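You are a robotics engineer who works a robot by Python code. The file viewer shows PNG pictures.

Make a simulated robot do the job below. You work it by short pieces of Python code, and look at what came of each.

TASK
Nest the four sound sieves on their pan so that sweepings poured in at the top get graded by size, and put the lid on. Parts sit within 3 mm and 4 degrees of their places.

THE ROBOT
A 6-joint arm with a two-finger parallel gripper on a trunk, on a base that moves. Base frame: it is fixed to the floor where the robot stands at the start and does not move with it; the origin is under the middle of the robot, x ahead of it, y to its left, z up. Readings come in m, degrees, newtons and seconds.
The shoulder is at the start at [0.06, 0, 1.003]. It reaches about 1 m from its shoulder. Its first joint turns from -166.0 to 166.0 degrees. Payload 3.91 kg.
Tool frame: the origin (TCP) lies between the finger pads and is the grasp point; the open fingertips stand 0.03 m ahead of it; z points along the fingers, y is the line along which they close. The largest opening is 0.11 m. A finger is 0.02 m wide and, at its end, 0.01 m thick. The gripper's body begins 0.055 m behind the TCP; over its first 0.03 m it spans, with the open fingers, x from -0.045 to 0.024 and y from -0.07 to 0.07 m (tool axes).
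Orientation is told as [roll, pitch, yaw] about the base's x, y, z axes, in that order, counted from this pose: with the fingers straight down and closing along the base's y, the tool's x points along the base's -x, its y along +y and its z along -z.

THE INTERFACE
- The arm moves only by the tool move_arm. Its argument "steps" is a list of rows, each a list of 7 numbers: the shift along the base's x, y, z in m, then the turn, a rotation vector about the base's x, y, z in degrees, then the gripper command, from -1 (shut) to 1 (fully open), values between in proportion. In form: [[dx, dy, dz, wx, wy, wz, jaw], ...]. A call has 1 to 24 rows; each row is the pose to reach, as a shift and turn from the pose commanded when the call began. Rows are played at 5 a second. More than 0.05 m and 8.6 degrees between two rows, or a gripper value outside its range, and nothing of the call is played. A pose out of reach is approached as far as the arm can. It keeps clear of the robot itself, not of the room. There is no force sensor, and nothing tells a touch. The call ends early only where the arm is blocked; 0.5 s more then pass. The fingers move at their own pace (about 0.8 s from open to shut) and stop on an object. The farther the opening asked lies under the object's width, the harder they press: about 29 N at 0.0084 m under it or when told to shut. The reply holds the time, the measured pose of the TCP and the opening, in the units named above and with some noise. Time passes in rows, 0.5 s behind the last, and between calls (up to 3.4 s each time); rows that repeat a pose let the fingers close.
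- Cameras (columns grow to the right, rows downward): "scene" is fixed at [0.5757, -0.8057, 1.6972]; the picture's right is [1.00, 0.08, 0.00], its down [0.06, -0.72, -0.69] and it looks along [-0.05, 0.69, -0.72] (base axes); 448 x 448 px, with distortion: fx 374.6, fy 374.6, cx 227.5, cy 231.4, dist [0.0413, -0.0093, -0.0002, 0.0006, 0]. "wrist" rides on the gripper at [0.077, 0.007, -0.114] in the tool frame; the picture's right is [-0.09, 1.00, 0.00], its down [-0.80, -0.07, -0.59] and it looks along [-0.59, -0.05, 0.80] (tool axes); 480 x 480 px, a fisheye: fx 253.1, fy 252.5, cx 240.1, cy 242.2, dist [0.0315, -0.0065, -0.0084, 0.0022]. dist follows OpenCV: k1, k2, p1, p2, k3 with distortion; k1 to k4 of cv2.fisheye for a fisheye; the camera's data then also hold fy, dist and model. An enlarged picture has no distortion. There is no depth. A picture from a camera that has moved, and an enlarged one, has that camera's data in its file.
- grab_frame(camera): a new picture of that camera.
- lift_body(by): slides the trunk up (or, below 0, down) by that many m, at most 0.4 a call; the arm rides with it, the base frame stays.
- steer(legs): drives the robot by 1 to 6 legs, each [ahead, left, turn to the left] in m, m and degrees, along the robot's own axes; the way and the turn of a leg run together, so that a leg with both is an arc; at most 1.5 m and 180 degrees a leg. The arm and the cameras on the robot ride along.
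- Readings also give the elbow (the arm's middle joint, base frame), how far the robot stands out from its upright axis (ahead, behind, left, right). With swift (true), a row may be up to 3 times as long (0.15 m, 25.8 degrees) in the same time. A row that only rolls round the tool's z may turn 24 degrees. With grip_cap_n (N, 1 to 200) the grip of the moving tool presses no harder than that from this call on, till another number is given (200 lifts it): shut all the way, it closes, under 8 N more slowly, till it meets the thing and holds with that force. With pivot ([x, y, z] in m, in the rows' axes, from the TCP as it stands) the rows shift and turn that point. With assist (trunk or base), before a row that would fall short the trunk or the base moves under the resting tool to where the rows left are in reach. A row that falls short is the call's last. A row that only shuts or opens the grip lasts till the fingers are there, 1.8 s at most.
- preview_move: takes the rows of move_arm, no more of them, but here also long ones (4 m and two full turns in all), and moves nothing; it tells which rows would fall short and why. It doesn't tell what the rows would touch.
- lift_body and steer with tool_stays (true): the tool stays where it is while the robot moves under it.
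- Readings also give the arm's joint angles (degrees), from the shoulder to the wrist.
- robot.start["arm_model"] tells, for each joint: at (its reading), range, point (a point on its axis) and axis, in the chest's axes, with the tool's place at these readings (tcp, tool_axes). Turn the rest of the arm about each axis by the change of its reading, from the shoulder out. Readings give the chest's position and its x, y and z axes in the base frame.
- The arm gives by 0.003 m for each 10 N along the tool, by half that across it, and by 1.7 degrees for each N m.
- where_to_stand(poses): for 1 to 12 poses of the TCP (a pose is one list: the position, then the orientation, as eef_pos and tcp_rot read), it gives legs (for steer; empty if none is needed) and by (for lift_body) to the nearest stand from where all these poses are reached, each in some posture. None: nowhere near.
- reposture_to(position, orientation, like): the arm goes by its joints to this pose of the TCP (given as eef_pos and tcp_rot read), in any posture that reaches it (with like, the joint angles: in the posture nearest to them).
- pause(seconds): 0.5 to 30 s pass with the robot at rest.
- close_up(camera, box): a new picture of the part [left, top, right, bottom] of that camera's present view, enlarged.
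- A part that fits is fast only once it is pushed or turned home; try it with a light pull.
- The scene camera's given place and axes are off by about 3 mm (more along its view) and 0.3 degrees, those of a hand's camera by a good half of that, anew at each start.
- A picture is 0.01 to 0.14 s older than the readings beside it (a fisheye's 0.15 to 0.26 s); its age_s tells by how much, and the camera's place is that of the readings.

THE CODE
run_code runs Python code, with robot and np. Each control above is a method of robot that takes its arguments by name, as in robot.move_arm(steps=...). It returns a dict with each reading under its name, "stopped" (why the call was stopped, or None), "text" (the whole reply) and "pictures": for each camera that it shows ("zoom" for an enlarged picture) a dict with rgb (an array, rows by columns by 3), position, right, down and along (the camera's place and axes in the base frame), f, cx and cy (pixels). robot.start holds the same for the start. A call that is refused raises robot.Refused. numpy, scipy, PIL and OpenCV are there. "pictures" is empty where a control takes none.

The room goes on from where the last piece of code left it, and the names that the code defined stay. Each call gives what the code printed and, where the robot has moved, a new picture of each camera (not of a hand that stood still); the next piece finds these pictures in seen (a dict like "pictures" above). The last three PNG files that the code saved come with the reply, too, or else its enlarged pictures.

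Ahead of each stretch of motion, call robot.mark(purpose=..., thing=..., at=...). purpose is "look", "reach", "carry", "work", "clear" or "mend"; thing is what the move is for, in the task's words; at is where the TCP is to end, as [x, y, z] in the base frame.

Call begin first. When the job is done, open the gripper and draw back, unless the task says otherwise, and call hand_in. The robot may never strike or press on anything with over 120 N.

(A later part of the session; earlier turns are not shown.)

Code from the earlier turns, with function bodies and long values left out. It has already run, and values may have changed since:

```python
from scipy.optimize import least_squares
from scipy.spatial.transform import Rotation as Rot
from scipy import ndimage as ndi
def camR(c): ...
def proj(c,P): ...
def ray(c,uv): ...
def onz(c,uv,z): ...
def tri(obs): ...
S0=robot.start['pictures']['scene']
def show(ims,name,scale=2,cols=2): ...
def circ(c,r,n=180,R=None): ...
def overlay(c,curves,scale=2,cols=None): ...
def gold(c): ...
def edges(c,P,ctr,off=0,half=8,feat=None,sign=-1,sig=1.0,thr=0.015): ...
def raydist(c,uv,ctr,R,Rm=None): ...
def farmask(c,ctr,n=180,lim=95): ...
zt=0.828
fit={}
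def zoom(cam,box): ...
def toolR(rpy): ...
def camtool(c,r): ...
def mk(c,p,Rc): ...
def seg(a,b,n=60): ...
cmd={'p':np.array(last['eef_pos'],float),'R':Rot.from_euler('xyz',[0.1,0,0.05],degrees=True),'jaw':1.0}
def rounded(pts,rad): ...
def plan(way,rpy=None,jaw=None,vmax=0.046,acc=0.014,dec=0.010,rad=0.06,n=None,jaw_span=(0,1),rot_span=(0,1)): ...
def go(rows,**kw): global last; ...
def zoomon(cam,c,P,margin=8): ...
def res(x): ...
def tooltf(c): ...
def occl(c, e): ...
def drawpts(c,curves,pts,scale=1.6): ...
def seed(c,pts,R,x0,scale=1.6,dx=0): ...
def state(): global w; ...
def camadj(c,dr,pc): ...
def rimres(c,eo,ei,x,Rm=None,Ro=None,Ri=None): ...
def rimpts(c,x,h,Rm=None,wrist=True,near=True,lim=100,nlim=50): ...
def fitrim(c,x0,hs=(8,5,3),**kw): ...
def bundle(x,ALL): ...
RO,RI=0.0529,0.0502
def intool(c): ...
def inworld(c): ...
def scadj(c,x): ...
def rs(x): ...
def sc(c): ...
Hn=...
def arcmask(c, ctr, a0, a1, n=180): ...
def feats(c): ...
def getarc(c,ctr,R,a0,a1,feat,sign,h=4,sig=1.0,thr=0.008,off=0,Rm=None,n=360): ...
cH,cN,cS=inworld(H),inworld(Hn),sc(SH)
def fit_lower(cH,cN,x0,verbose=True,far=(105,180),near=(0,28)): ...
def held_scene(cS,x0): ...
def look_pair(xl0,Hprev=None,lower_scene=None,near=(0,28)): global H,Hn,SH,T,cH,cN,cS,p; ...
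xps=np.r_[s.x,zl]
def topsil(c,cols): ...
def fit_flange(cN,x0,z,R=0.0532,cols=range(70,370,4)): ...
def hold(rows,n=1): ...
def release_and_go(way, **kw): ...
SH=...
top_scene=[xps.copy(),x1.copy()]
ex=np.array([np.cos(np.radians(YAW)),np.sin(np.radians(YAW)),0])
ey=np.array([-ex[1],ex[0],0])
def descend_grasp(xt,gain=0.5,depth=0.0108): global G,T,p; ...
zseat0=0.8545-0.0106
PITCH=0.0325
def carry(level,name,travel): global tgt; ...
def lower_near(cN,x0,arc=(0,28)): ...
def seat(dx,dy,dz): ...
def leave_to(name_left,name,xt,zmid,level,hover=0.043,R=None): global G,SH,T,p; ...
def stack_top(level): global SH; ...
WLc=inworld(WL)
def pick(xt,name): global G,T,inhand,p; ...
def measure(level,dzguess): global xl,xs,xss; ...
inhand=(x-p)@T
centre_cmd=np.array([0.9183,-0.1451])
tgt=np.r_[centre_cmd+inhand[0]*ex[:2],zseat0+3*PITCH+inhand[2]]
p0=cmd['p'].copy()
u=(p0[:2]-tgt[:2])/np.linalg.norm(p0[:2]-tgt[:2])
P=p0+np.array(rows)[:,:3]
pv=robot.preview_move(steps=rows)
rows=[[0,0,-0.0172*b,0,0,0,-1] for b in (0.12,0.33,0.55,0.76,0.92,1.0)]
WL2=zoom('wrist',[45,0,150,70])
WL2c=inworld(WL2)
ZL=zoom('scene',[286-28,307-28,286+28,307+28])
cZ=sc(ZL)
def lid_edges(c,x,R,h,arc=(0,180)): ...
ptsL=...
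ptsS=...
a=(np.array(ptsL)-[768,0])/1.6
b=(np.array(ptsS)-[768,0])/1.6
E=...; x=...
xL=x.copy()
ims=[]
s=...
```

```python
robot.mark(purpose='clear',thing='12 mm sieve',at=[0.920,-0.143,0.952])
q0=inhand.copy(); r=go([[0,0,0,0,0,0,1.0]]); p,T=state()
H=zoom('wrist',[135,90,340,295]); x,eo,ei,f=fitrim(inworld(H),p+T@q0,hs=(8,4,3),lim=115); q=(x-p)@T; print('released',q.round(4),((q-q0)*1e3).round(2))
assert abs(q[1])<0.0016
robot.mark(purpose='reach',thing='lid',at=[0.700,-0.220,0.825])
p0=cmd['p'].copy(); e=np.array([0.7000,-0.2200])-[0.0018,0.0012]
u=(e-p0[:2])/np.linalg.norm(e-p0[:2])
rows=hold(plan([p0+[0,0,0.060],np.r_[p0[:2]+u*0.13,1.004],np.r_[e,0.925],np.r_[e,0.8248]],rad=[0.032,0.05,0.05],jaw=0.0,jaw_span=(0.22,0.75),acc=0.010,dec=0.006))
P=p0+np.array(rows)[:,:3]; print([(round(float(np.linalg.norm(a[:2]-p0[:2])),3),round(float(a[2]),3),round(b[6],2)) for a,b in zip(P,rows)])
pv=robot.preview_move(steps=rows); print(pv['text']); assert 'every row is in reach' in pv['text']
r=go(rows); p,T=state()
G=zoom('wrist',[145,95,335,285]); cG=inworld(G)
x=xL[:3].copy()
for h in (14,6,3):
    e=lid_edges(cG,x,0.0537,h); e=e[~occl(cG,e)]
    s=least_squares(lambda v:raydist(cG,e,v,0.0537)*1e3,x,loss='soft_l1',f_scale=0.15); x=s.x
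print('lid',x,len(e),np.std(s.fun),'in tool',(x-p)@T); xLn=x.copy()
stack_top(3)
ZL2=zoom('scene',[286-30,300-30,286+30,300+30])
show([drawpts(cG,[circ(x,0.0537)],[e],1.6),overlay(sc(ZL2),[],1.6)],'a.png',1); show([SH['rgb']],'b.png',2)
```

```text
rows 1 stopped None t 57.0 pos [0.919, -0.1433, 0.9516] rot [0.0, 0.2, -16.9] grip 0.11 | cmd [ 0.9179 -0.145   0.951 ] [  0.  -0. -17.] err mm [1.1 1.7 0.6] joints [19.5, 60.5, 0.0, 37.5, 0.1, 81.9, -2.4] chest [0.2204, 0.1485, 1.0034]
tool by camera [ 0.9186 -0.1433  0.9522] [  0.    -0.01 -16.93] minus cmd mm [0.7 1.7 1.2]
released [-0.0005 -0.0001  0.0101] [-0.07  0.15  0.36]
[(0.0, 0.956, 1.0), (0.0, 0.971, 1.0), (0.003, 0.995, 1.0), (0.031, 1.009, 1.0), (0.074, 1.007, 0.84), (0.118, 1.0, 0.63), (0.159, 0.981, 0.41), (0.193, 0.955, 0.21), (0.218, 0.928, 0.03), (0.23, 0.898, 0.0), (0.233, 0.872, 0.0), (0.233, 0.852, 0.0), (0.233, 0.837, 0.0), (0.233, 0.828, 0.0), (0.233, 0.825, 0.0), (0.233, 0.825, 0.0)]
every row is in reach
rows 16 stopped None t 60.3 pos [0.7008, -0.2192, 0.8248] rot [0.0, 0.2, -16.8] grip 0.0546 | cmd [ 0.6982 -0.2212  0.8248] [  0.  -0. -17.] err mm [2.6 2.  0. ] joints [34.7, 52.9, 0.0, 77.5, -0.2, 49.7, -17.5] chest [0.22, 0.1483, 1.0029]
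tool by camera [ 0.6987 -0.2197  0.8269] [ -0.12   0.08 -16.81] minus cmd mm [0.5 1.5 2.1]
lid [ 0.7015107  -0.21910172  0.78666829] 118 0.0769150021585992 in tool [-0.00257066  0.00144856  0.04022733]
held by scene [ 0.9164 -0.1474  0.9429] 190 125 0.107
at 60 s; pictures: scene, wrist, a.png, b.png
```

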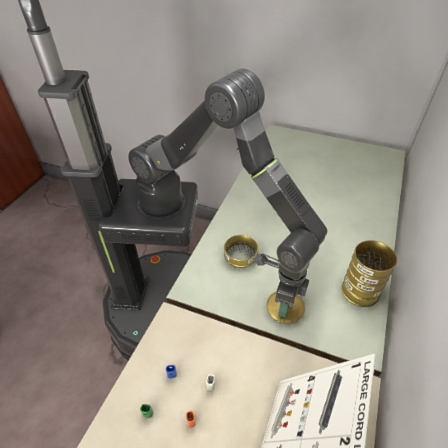

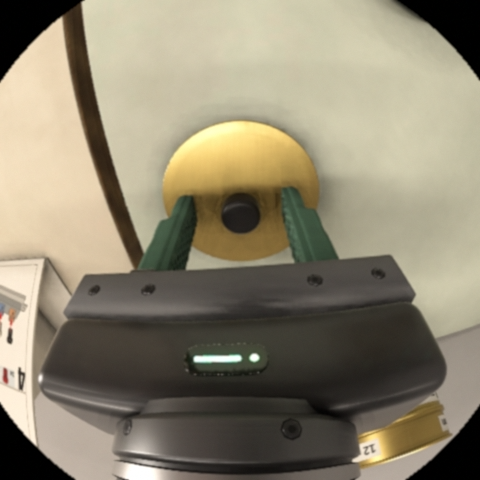

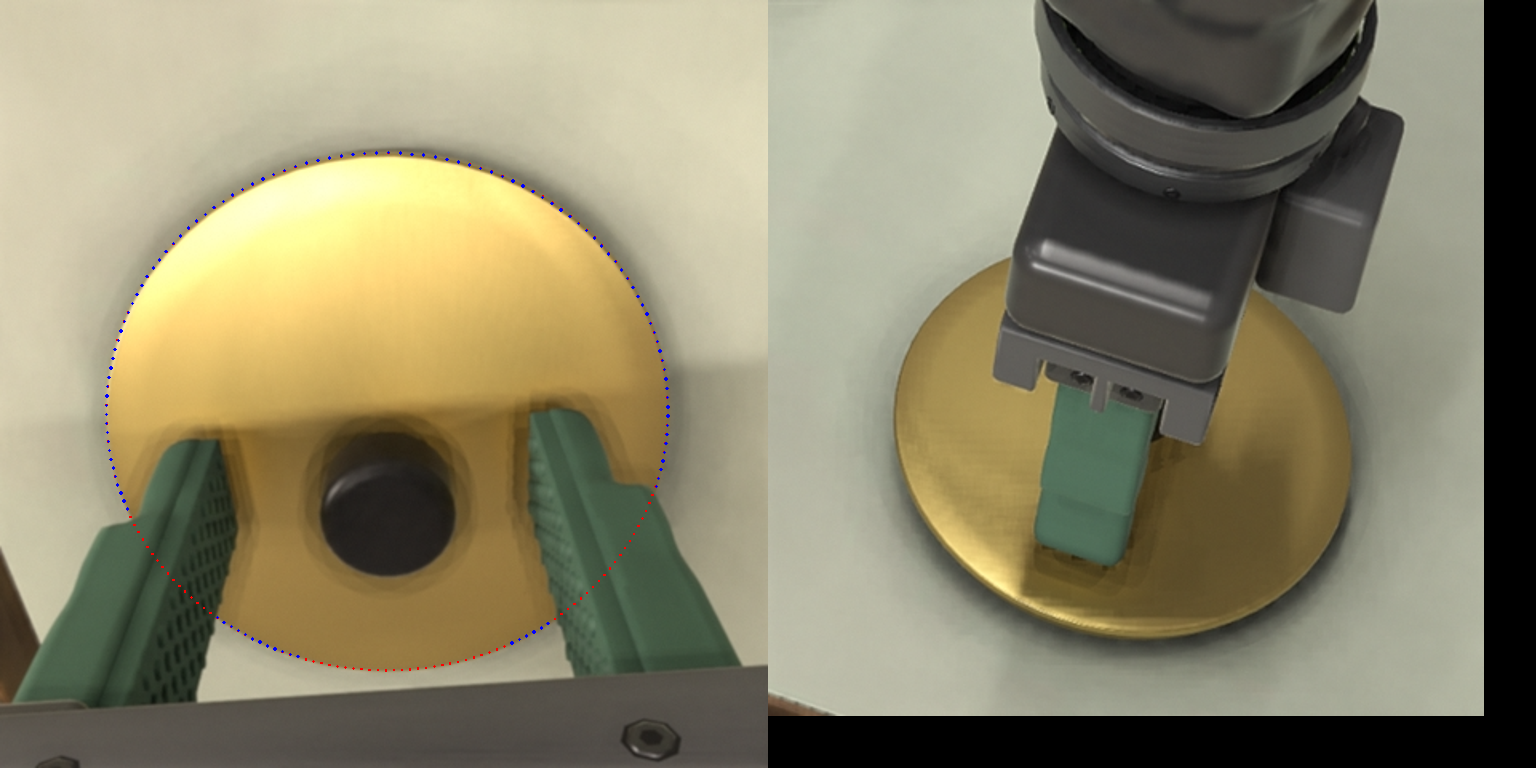

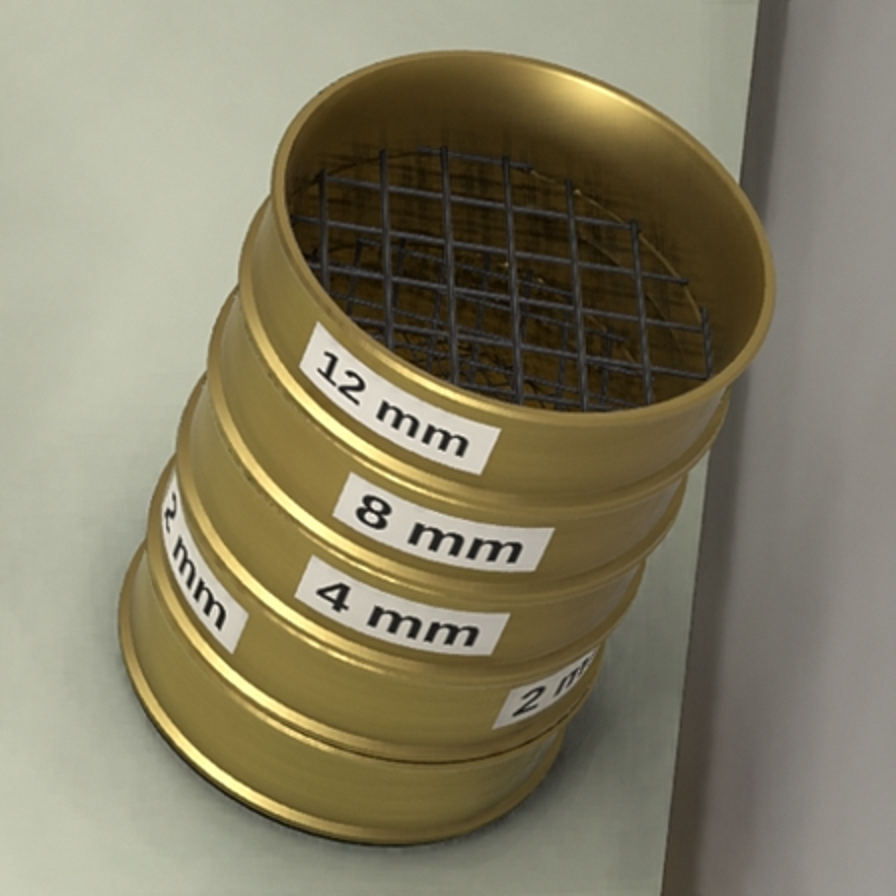

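```python
d=ex*0.002+ey*0.001+[0,0,-0.002]
r=go([[*map(float,d),0,0,0,-0.25],[*map(float,d),0,0,0,-1.0]]); p,T=state()
def fit_lid(c,x0,free_tilt=False,arc=(0,180),hs=(14,6,3)):
    x=np.array(x0,float)
    for h in hs:
        e=lid_edges(c,x,0.0537,h,arc); e=e[~occl(c,e)]
        s=least_squares(lambda v:raydist(c,e,v,0.0537)*1e3,x,loss='soft_l1',f_scale=0.15); x=s.x
    s2=least_squares(lambda v:raydist(c,e,v[:3],0.0537,Rot.from_rotvec([v[3],v[4],0],degrees=True).as_matrix())*1e3,np.r_[x,0,0],loss='soft_l1',f_scale=0.15)
    print('lid',x.round(4),len(e),np.std(s.fun).round(3),'in tool',((x-p)@T).round(4),'| with tilt',s2.x.round(4),np.std(s2.fun).round(3))
    return x,e
G=zoom('wrist',[145,95,335,285]); cG=inworld(G)
x,e=fit_lid(cG,xLn); inhand=(x-p)@T
show([drawpts(cG,[circ(x,0.0537)],[e],1.8)],'a.png',1)
```

```text
rows 2 stopped None t 61.2 pos [0.7006, -0.2194, 0.8234] rot [0.1, 0.3, -16.8] grip 0.0226 | cmd [ 0.7004 -0.2208  0.8228] [  0.  -0. -17.] err mm [0.2 1.4 0.6] joints [34.5, 53.3, 0.0, 77.1, -0.2, 49.8, -17.3] chest [0.2199, 0.1483, 1.0029]
tool by camera [ 0.7027 -0.219   0.8226] [  0.08   0.36 -16.88] minus cmd mm [ 2.3  1.8 -0.2]
lid [ 0.7032 -0.2194  0.787 ] 126 0.09 in tool [-0.0008 -0.0003  0.0356] | with tilt [ 0.7031 -0.2195  0.7871  0.5317 -0.0521] 0.051
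at 61 s; pictures: scene, wrist, a.png
```

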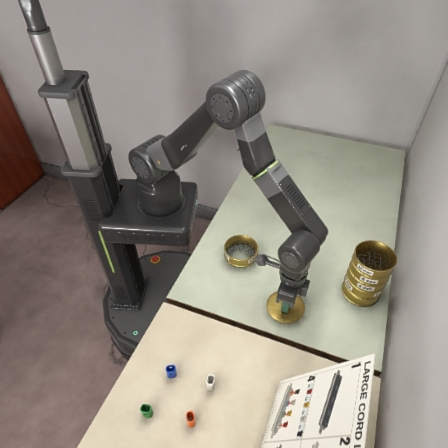

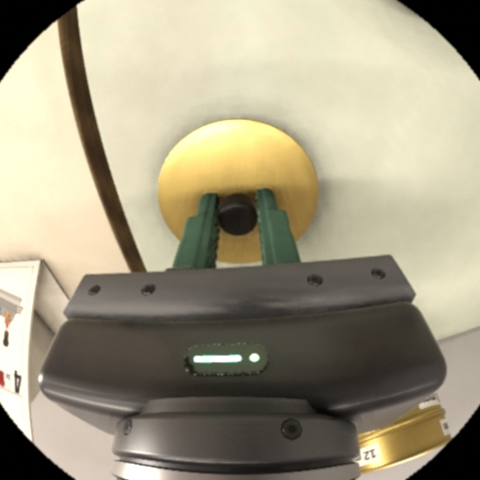

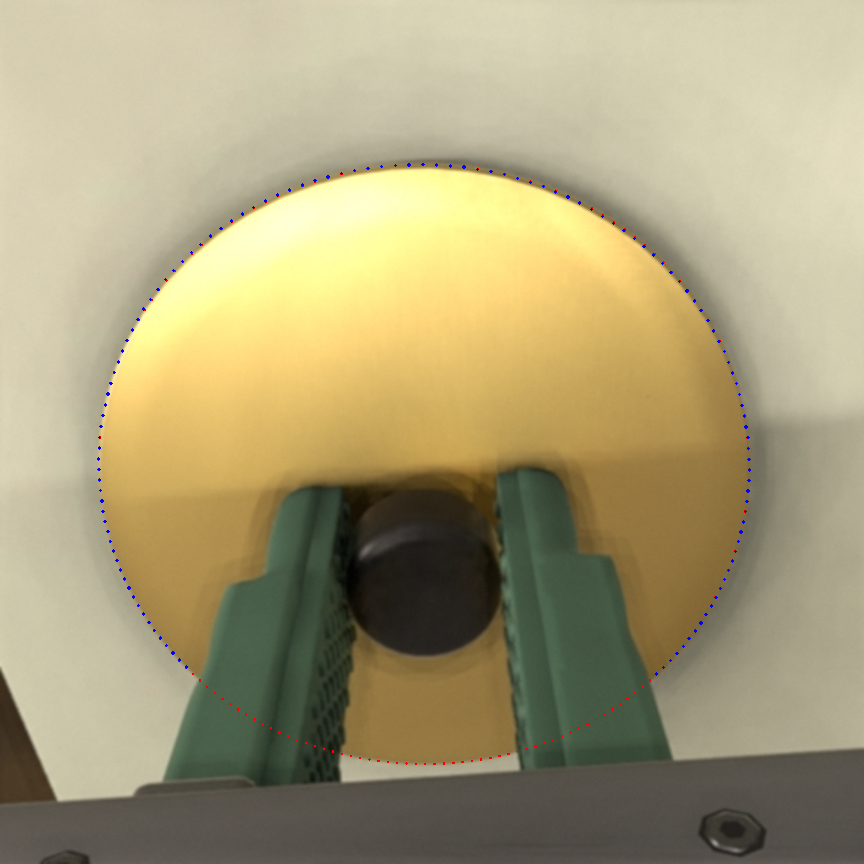

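```python
tgt=np.r_[np.array([0.9178,-0.1456])+inhand[0]*ex[:2],zseat0+3*PITCH+0.002+inhand[2]]; print(tgt)
robot.mark(purpose='carry',thing='lid',at=[float(v) for v in (tgt+[0.002,0.002,0.0005]).round(4)])
p0=cmd['p'].copy(); u=(p0[:2]-tgt[:2])/np.linalg.norm(p0[:2]-tgt[:2])
rows=hold(plan([p0+[0,0,0.10],np.r_[tgt[:2]+u*0.16,1.026],np.r_[tgt[:2],1.03],tgt+[0,0,0.016]],rad=[0.06,0.06,0.04],acc=0.010,dec=0.005))
P=p0+np.array(rows)[:,:3]; print([(round(float(np.linalg.norm(a[:2]-tgt[:2])),3),round(float(a[2]),3)) for a in P])
pv=robot.preview_move(steps=rows); print(pv['text']); assert 'every row is in reach' in pv['text']
r=go(rows)
def look_lid():
    global p,T,G,cG,Hn,cN,SH,cS
    p,T=state()
    G=zoom('wrist',[145,85,335,275]); cG=inworld(G); Hn=zoom('wrist',[180,85,295,160]); cN=inworld(Hn)
    SH=zoomon('scene',sc(S0),np.vstack([circ([0.917,-0.147,0.965],0.056),circ([0.917,-0.147,0.88],0.056)]),margin=3); cS=sc(SH)
look_lid()
x,e=fit_lid(cG,p+T@inhand,arc=(55,180),hs=(8,4,3))
show([drawpts(cG,[circ(x,0.0537)],[e],1.6),overlay(cN,[],1.6)],'a.png',1); show([overlay(cS,[circ(top_scene[-1],RO,90)],2.2)],'b.png',1)
```

```text
[ 0.91702087 -0.1453618   0.97899392]
[(0.229, 0.828), (0.229, 0.842), (0.229, 0.866), (0.226, 0.898), (0.215, 0.938), (0.194, 0.976), (0.164, 1.007), (0.129, 1.024), (0.094, 1.028), (0.064, 1.028), (0.039, 1.029), (0.018, 1.026), (0.005, 1.016), (0.001, 1.005), (0.0, 0.998), (0.0, 0.995), (0.0, 0.995)]
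every row is in reach
rows 17 stopped None t 64.9 pos [0.9189, -0.1438, 0.9965] rot [0.0, 0.4, -16.9] grip 0.0226 | cmd [ 0.917  -0.1454  0.995 ] [  0.  -0. -17.] err mm [1.9 1.6 1.5] joints [19.5, 58.9, 0.0, 33.6, 0.0, 87.8, -2.4] chest [0.2205, 0.1496, 1.0034]
tool by camera [ 0.9194 -0.1425  0.9966] [  0.05   0.33 -16.89] minus cmd mm [2.4 2.9 1.6]
lid [ 0.92   -0.1429  0.9609] 71 0.05 in tool [-0.0009 -0.0002  0.0356] | with tilt [ 0.9201 -0.143   0.961   0.4056  0.4758] 0.033
at 65 s; pictures: scene, wrist, a.png, b.png
```

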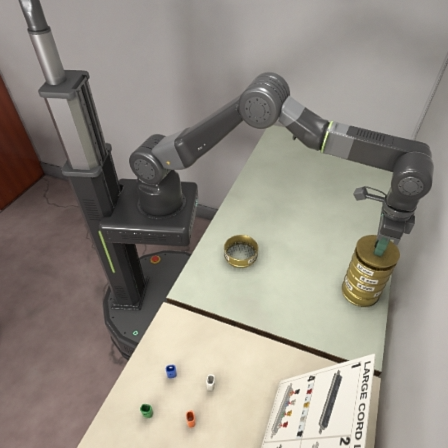

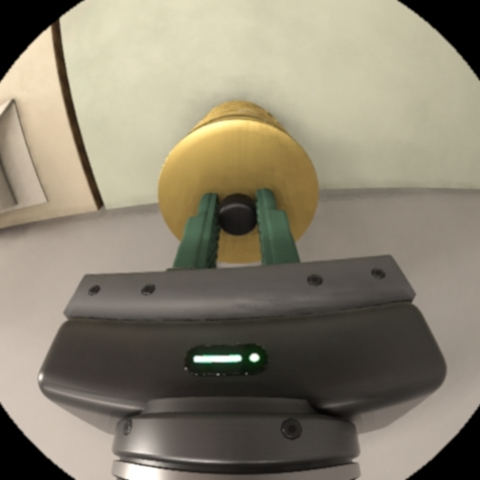

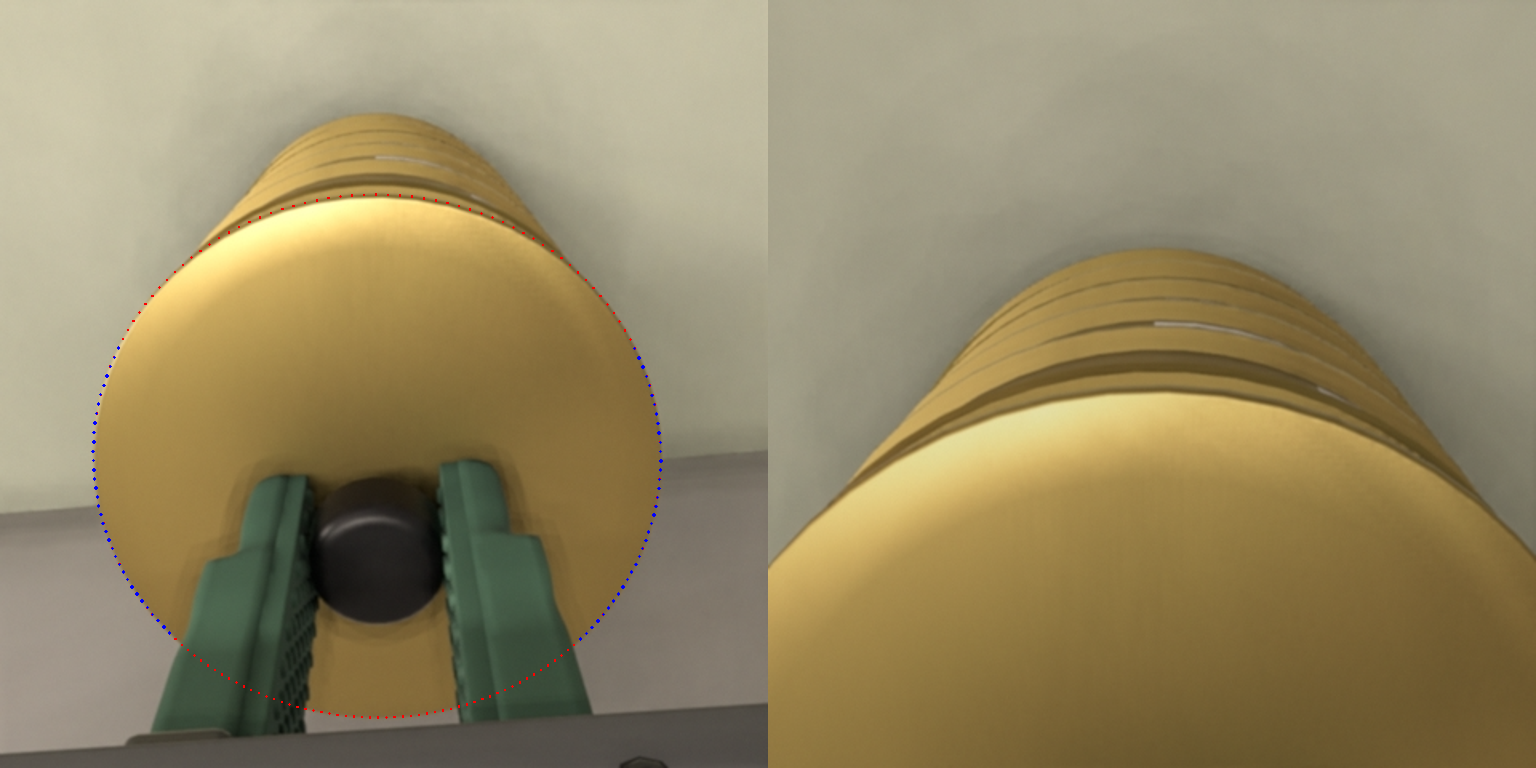

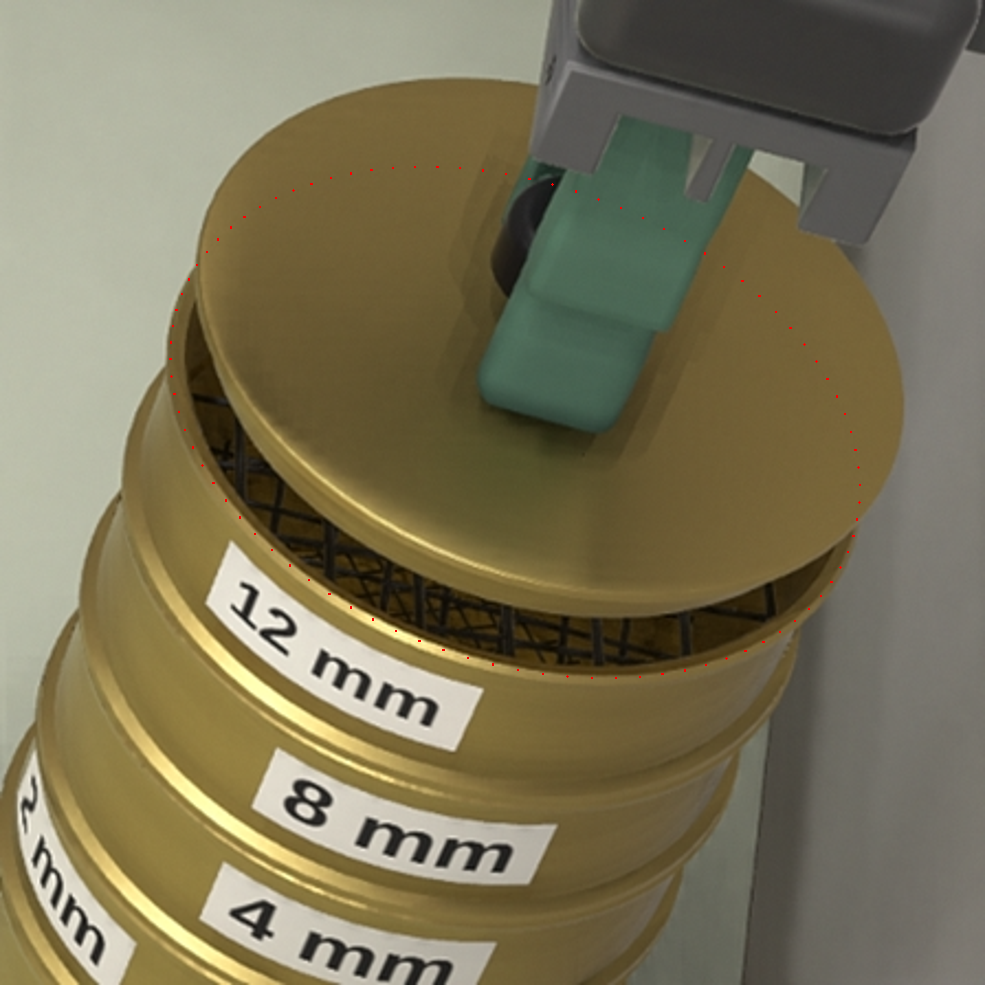

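```python
def lid_scene(cS,x0):
    x=np.array(x0,float); F=feats(cS)[0]
    im=ndi.gaussian_filter(cS['rgb'].astype(float),(1,1,0)); bad=(im[...,1]-im[...,0]>12)|((np.abs(im[...,0]-im[...,2])<9)&(im[...,1]<100)); bad=ndi.binary_dilation(ndi.binary_opening(bad,iterations=3),iterations=4)
    for h in (10,5,3):
        e=getarc(cS,x,0.0537,88,180,F,-1,h=h,thr=0.025); e=e[~bad[np.round(e[:,1]).astype(int),np.round(e[:,0]).astype(int)]]
        s=least_squares(lambda v:raydist(cS,e,np.r_[v,x0[2]],0.0536)*1e3,x[:2],loss='soft_l1',f_scale=0.1); x=np.r_[s.x,x0[2]]
    print('lid by scene',x.round(4),len(e),np.std(s.fun).round(3)); return x,e
xl_w=x.copy()
for dz in (0.017,0.018,0.019):
    xls,e=lid_scene(cS,top_scene[-1]+[0,0,dz]); print(dz,'offset to top sieve',((top_scene[-1]-xls)*1e3).round(2))
xf,efl=fit_flange(cN,xl_w[:2],xl_w[2]-0.018-(0.9429-0.7803),cols=range(150,330,4)); print('offset to pan',((xf-xl_w[:2])*1e3).round(2))
print([t.round(4).tolist() for t in top_scene])
xls,e=lid_scene(cS,top_scene[-1]+[0,0,0.018])
show([drawpts(cS,[circ(xls,0.0536),circ(xls-[0,0,0.0105],0.0485)],[e],2.2)],'b.png',1); show([drawpts(cN,[circ(xl_w-[0,0,0.018],RI),circ(xl_w-[0,0,0.018],0.0522)],[efl],2)],'a.png',1)
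```

```text
lid by scene [ 0.9179 -0.1439  0.9599] 134 0.042
0.017 offset to top sieve [ -1.42  -3.54 -17.  ]
lid by scene [ 0.9173 -0.1449  0.9609] 134 0.059
0.018 offset to top sieve [ -0.9   -2.55 -18.  ]
lid by scene [ 0.9168 -0.1459  0.9619] 134 0.085
0.019 offset to top sieve [ -0.38  -1.55 -19.  ]
flange [ 0.9209 -0.1439] 45 0.027
offset to pan [ 0.9  -1.06]
[[0.9186, -0.1468, 0.8123], [0.9182, -0.1469, 0.8454], [0.9176, -0.1465, 0.8779], [0.9181, -0.1472, 0.9104], [0.9164, -0.1474, 0.9429]]
lid by scene [ 0.9173 -0.1449  0.9609] 134 0.059
at 65 s; pictures: b.png, a.png
```

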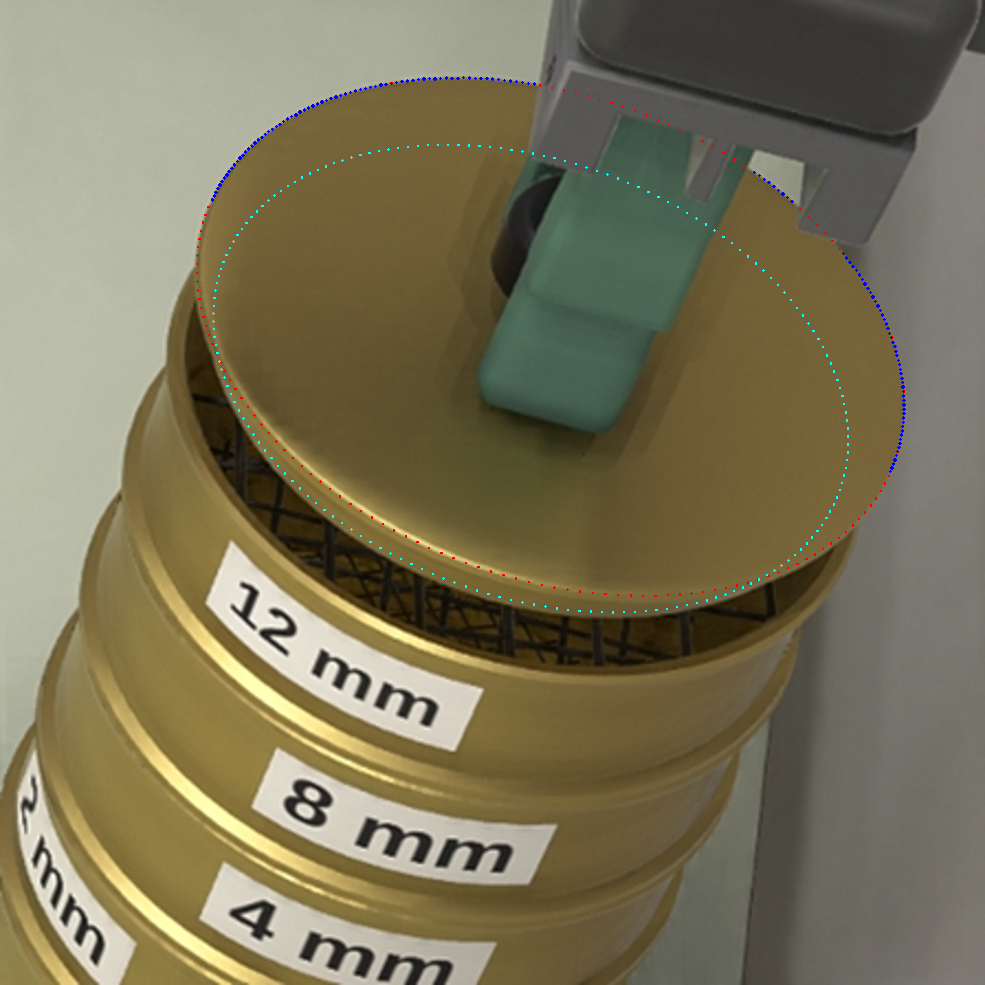

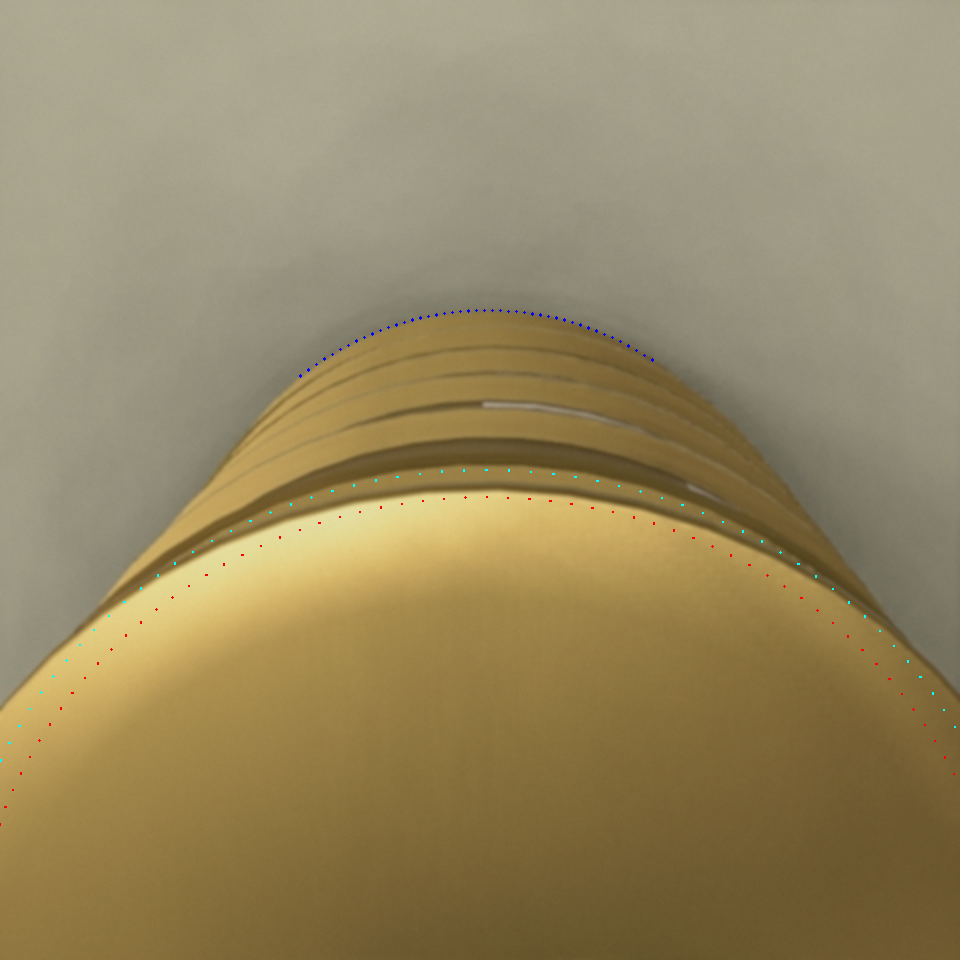

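```python
FN,RN,BN=feats(cN)
for dz in (0.018,0.020):
    x=xl_w-[0,0,dz]
    for h in (5,3):
        e=getarc(cN,x,0.0522,0,28,RN,-1,h=h,thr=0.02)
        s=least_squares(lambda v:raydist(cN,e,np.r_[v,x[2]],0.052)*1e3,x[:2],loss='soft_l1',f_scale=0.05); x=np.r_[s.x-0.0002*ex[:2]*-1,x[2]]
    d=np.r_[s.x-xl_w[:2],0]; print(dz,len(e),np.std(s.fun).round(3),'offset mm',(d*1e3).round(2),'depth',(d@ex*1e3).round(2),'lateral',(d@ey*1e3).round(2))
show([drawpts(cN,[],[e],2)],'a.png',1)
```

```text
0.018 56 0.029 offset mm [-0.53  0.25  0.  ] depth -0.58 lateral 0.08
0.02 56 0.041 offset mm [-0.31  0.15  0.  ] depth -0.34 lateral 0.05
at 65 s; pictures: a.png
```

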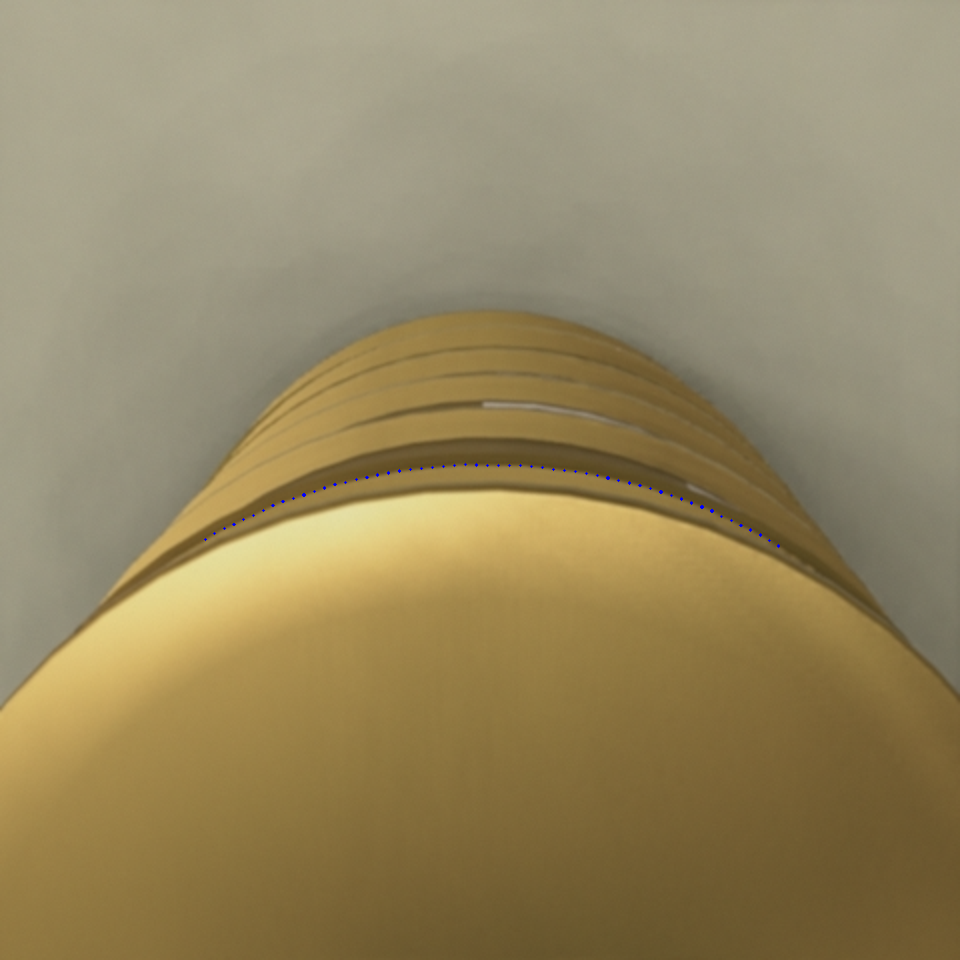

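```python
rows=[[0.0004*min(1,3*b),0,-0.020*b,0,0,0,-1] for b in (0.10,0.28,0.48,0.68,0.84,0.95,1.0)]
r=go(rows)
look_lid()
x,e=fit_lid(cG,p+T@inhand,arc=(55,180),hs=(8,4,3)); xl_w=x.copy()
xf,efl=fit_flange(cN,xl_w[:2],xl_w[2]-0.002-(0.9409-0.7803),cols=range(150,330,4)); print('offset to pan',((xf-xl_w[:2])*1e3).round(2))
for dz in (0.002,0.003,0.004):
    xls,e=lid_scene(cS,top_scene[-1]+[0,0,dz]); print(dz,'offset to top sieve',((top_scene[-1]-xls)*1e3).round(2))
show([G['rgb'],Hn['rgb']],'a.png',1.6); show([SH['rgb']],'b.png',2.2)
```

```text
rows 7 stopped None t 66.4 pos [0.9195, -0.143, 0.9778] rot [0.1, 0.3, -16.9] grip 0.0226 | cmd [ 0.9174 -0.1454  0.975 ] [  0.  -0. -17.] err mm [2.1 2.4 2.8] joints [19.5, 59.7, 0.0, 35.1, 0.0, 85.5, -2.4] chest [0.2202, 0.1498, 1.0035]
tool by camera [ 0.9191 -0.143   0.9782] [ -0.11   0.26 -16.77] minus cmd mm [1.7 2.4 3.2]
lid [ 0.9197 -0.1436  0.9425] 72 0.042 in tool [-0.0009 -0.0003  0.0356] | with tilt [ 0.9198 -0.1436  0.9426  0.2327  0.3069] 0.035
flange [ 0.9198 -0.1449] 45 0.027
offset to pan [ 0.09 -1.3 ]
lid by scene [ 0.9161 -0.1478  0.9449] 131 0.131
0.002 offset to top sieve [ 0.32  0.32 -2.  ]
lid by scene [ 0.9156 -0.1487  0.9459] 131 0.157
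0.003 offset to top sieve [ 0.82  1.29 -3.  ]
lid by scene [ 0.9151 -0.1497  0.9469] 131 0.188
0.004 offset to top sieve [ 1.32  2.26 -4.  ]
at 66 s; pictures: scene, wrist, a.png, b.png
```

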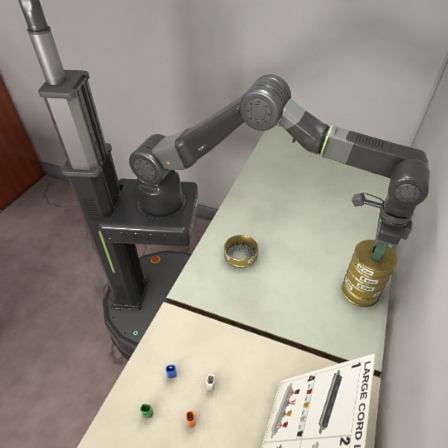

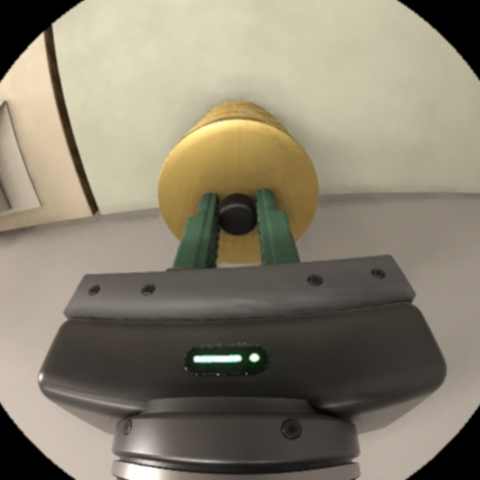

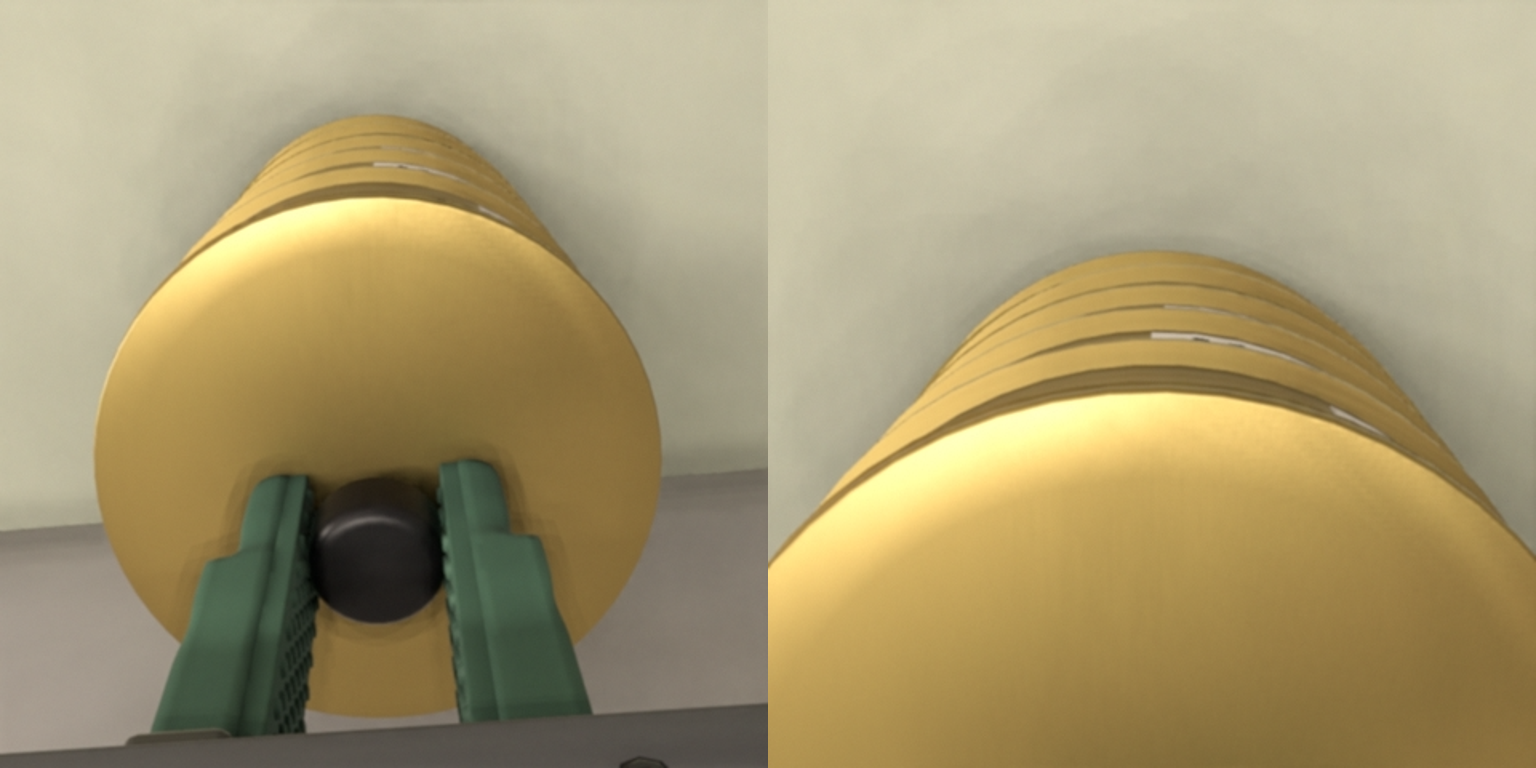

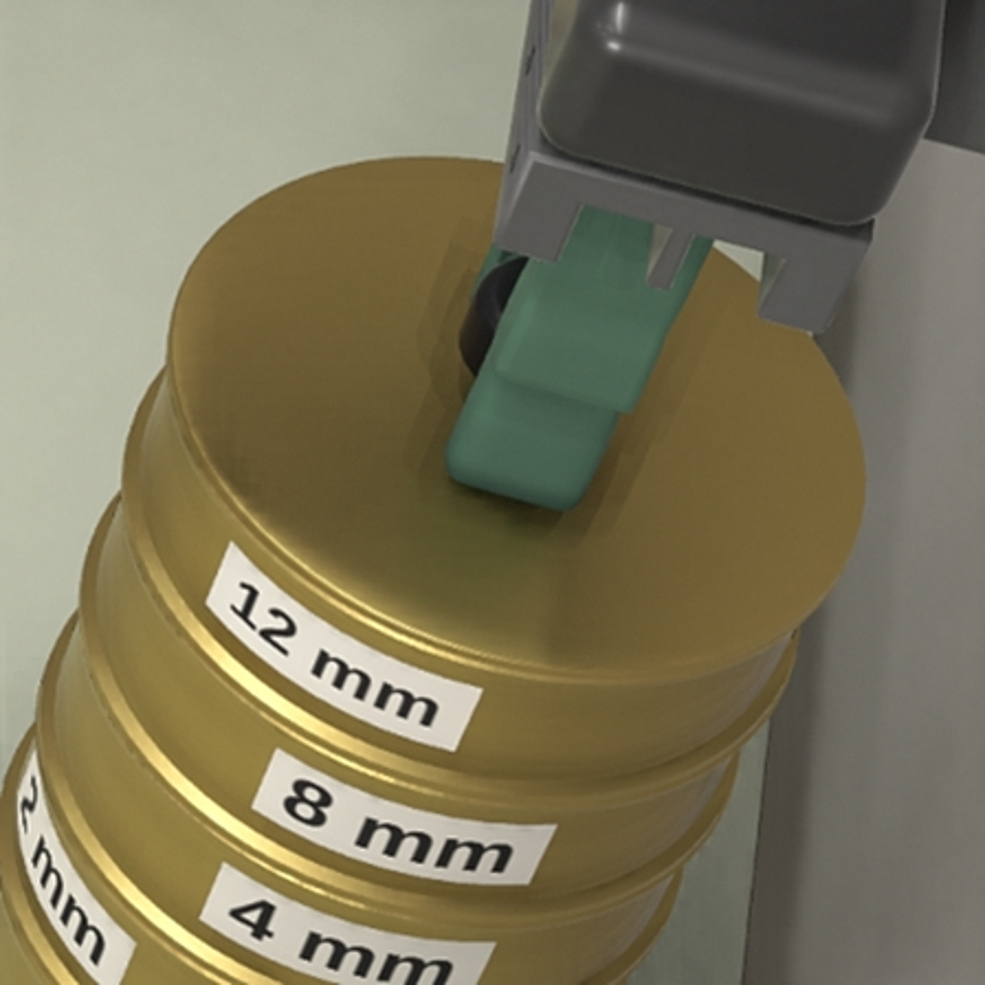

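```python
robot.mark(purpose='clear',thing='lid',at=[0.76,-0.08,1.07])
p0=cmd['p'].copy(); j0=cmd['jaw']; cmd['jaw']=0.1
rows=[[0,0,0,0,0,0,0.1]]+plan([p0+[0,0,0.075],[0.758,-0.082,1.07]],rad=0.05,jaw=1.0,jaw_span=(0.0,0.6),acc=0.010,dec=0.010)
cmd['jaw']=j0
pv=robot.preview_move(steps=rows); print(pv['text']); assert 'every row is in reach' in pv['text']
r=go(rows); p,T=state()
SF=zoomon('scene',sc(S0),np.vstack([circ([0.917,-0.147,0.965],0.056),circ([0.917,-0.147,0.778],0.056)]),margin=3); cS=sc(SF)
xls,e=lid_scene(cS,top_scene[-1]+[0,0,0.002]); print('lid to top sieve',((top_scene[-1]-xls)*1e3).round(2))
s2=least_squares(lambda v:raydist(cS,e,np.r_[v[:2],xls[2]],v[4],Rot.from_rotvec([v[2],v[3],0],degrees=True).as_matrix())*1e3,np.r_[xls[:2],0,0,0.0536]); print('tilt fit',s2.x.round(4))
ZA=zoom('scene',[241-28,251-28,241+28,251+28]); xa,eo,ei,f=fitrim(ZA,np.r_[fit['A'][:2],zt],hs=(4,3),wrist=False); print('torn sieve',xa.round(4))
SB=zoom('scene',[340,270,390,312]); ST=zoom('scene',[348,236,402,282])
show([overlay(cS,[circ(xps-[0,0,0.032],0.0535,40)],2.2)],'a.png',1); show([ST['rgb'],SB['rgb']],'b.png',1.8)
```

```text
every row is in reach
rows 11 stopped None t 69.5 pos [0.76, -0.0791, 1.07] rot [0.0, 0.1, -16.9] grip 0.1098 | cmd [ 0.758 -0.082  1.07 ] [  0.  -0. -17.] err mm [2.  2.9 0. ] joints [18.7, 31.9, 0.0, 69.2, 0.1, 78.9, -1.6] chest [0.2197, 0.1485, 1.0032]
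tool by camera [ 0.76   -0.0797  1.0714] [  0.08  -0.   -16.78] minus cmd mm [2.  2.3 1.4]
lid by scene [ 0.9158 -0.1492  0.9449] 184 0.139
lid to top sieve [ 0.66  1.8  -2.  ]
tilt fit [ 0.916  -0.1488 -0.0004  0.0059  0.0533]
torn sieve [ 0.5567 -0.0372  0.8283]
at 70 s; pictures: scene, wrist, a.png, b.png
```

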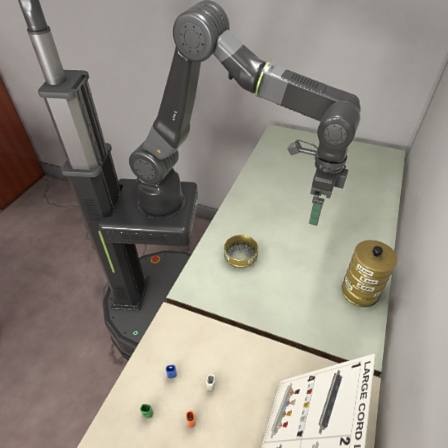

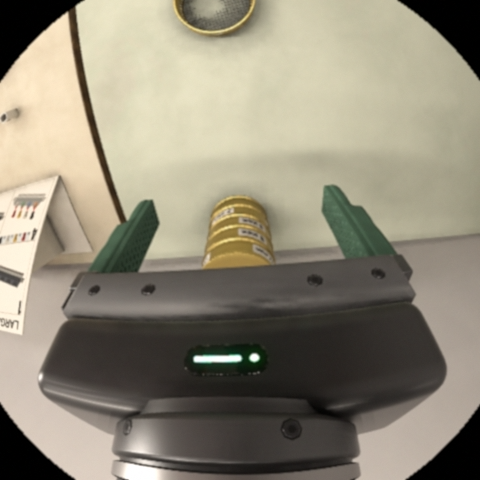

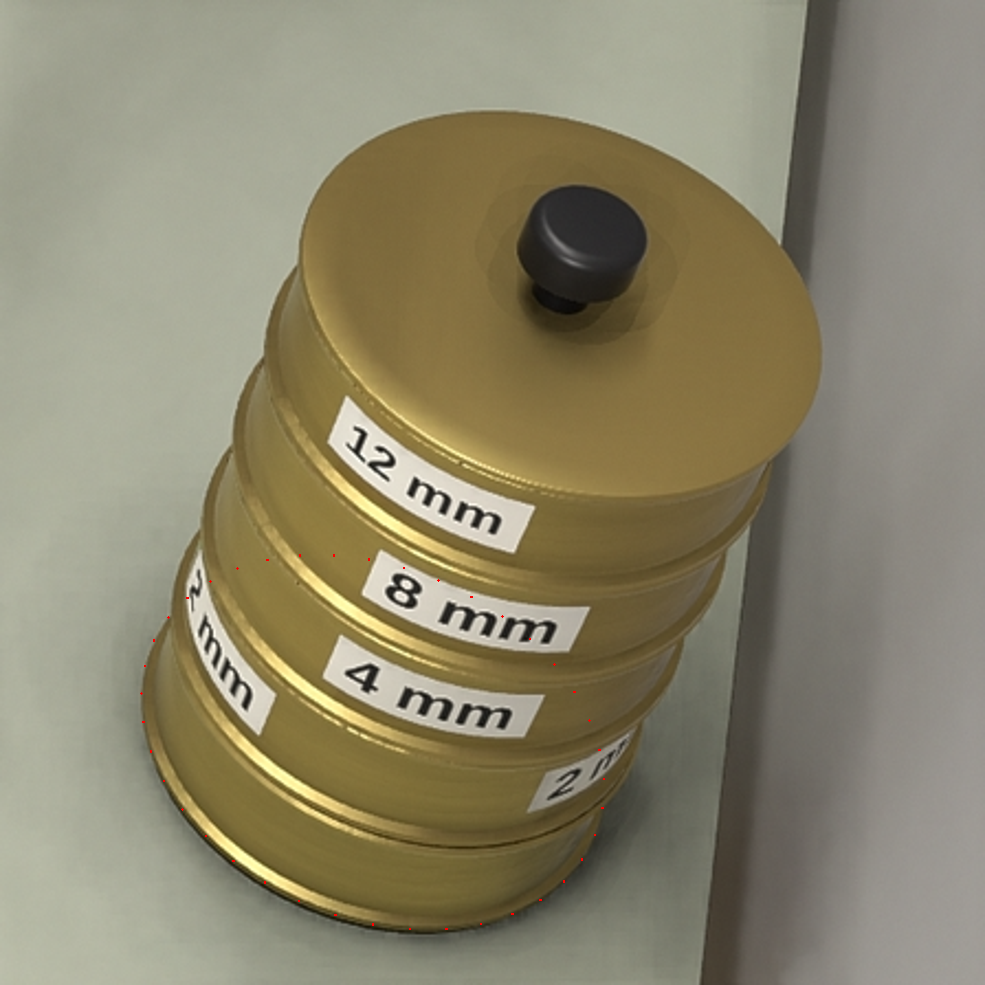

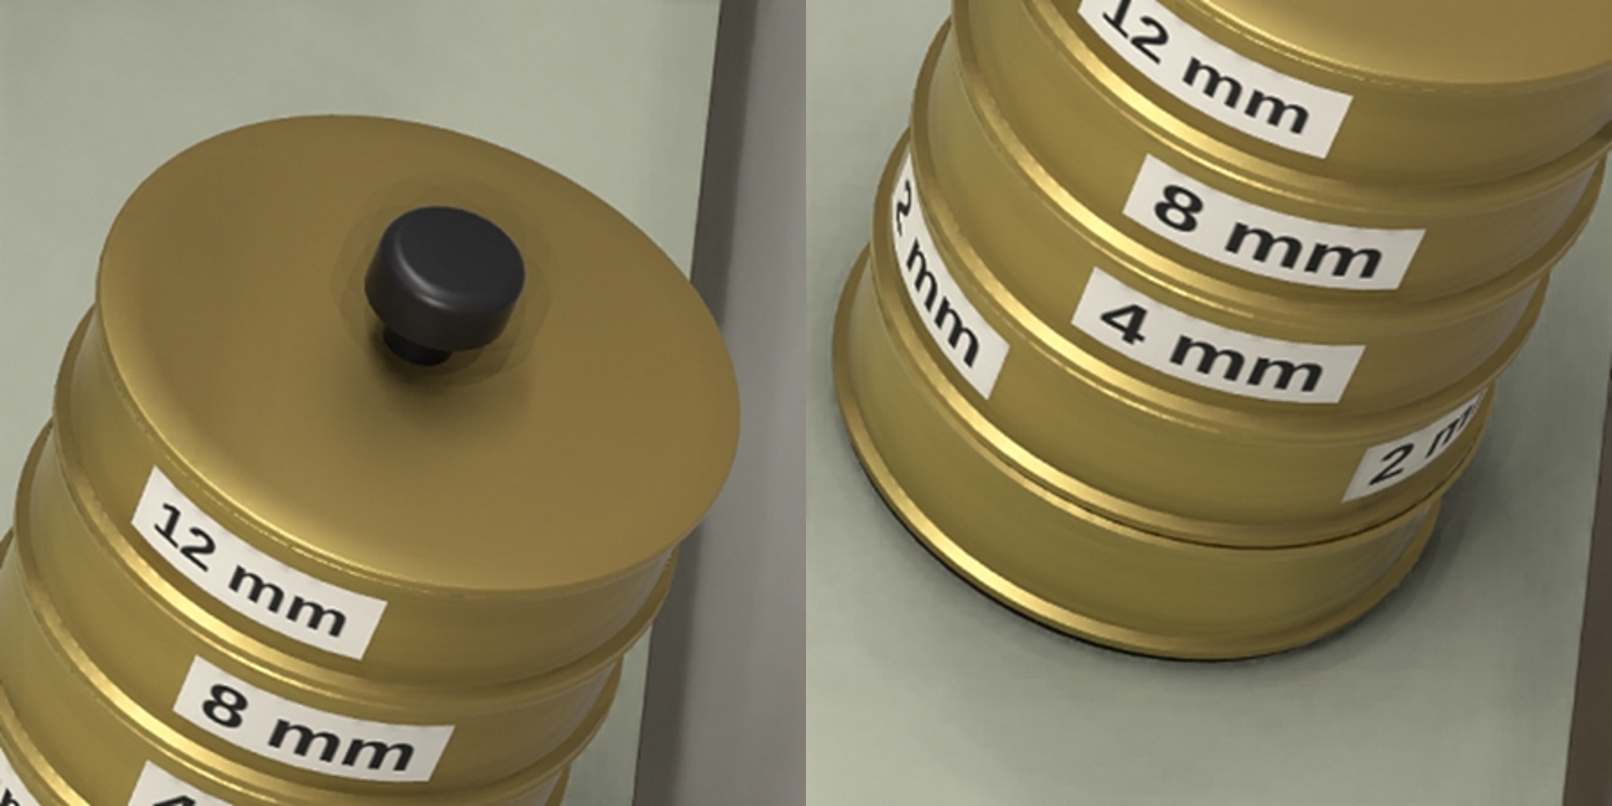

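```python
WF=zoom('wrist',[195,188,285,278]); c=inworld(WF)
xf,e=fit_flange(c,[0.92,-0.1445],0.7803,cols=range(150,320,4))
cur=[circ(np.r_[xf,0.7803+0.0005+0.0321*i],0.0532) for i in range(5)]+[circ(np.r_[xf,0.9425],0.0537)]
show([WF['rgb'],overlay(c,cur,1)],'a.png',1.9)
```

```text
flange [ 0.9205 -0.1442] 43 0.051
at 70 s; pictures: a.png
```

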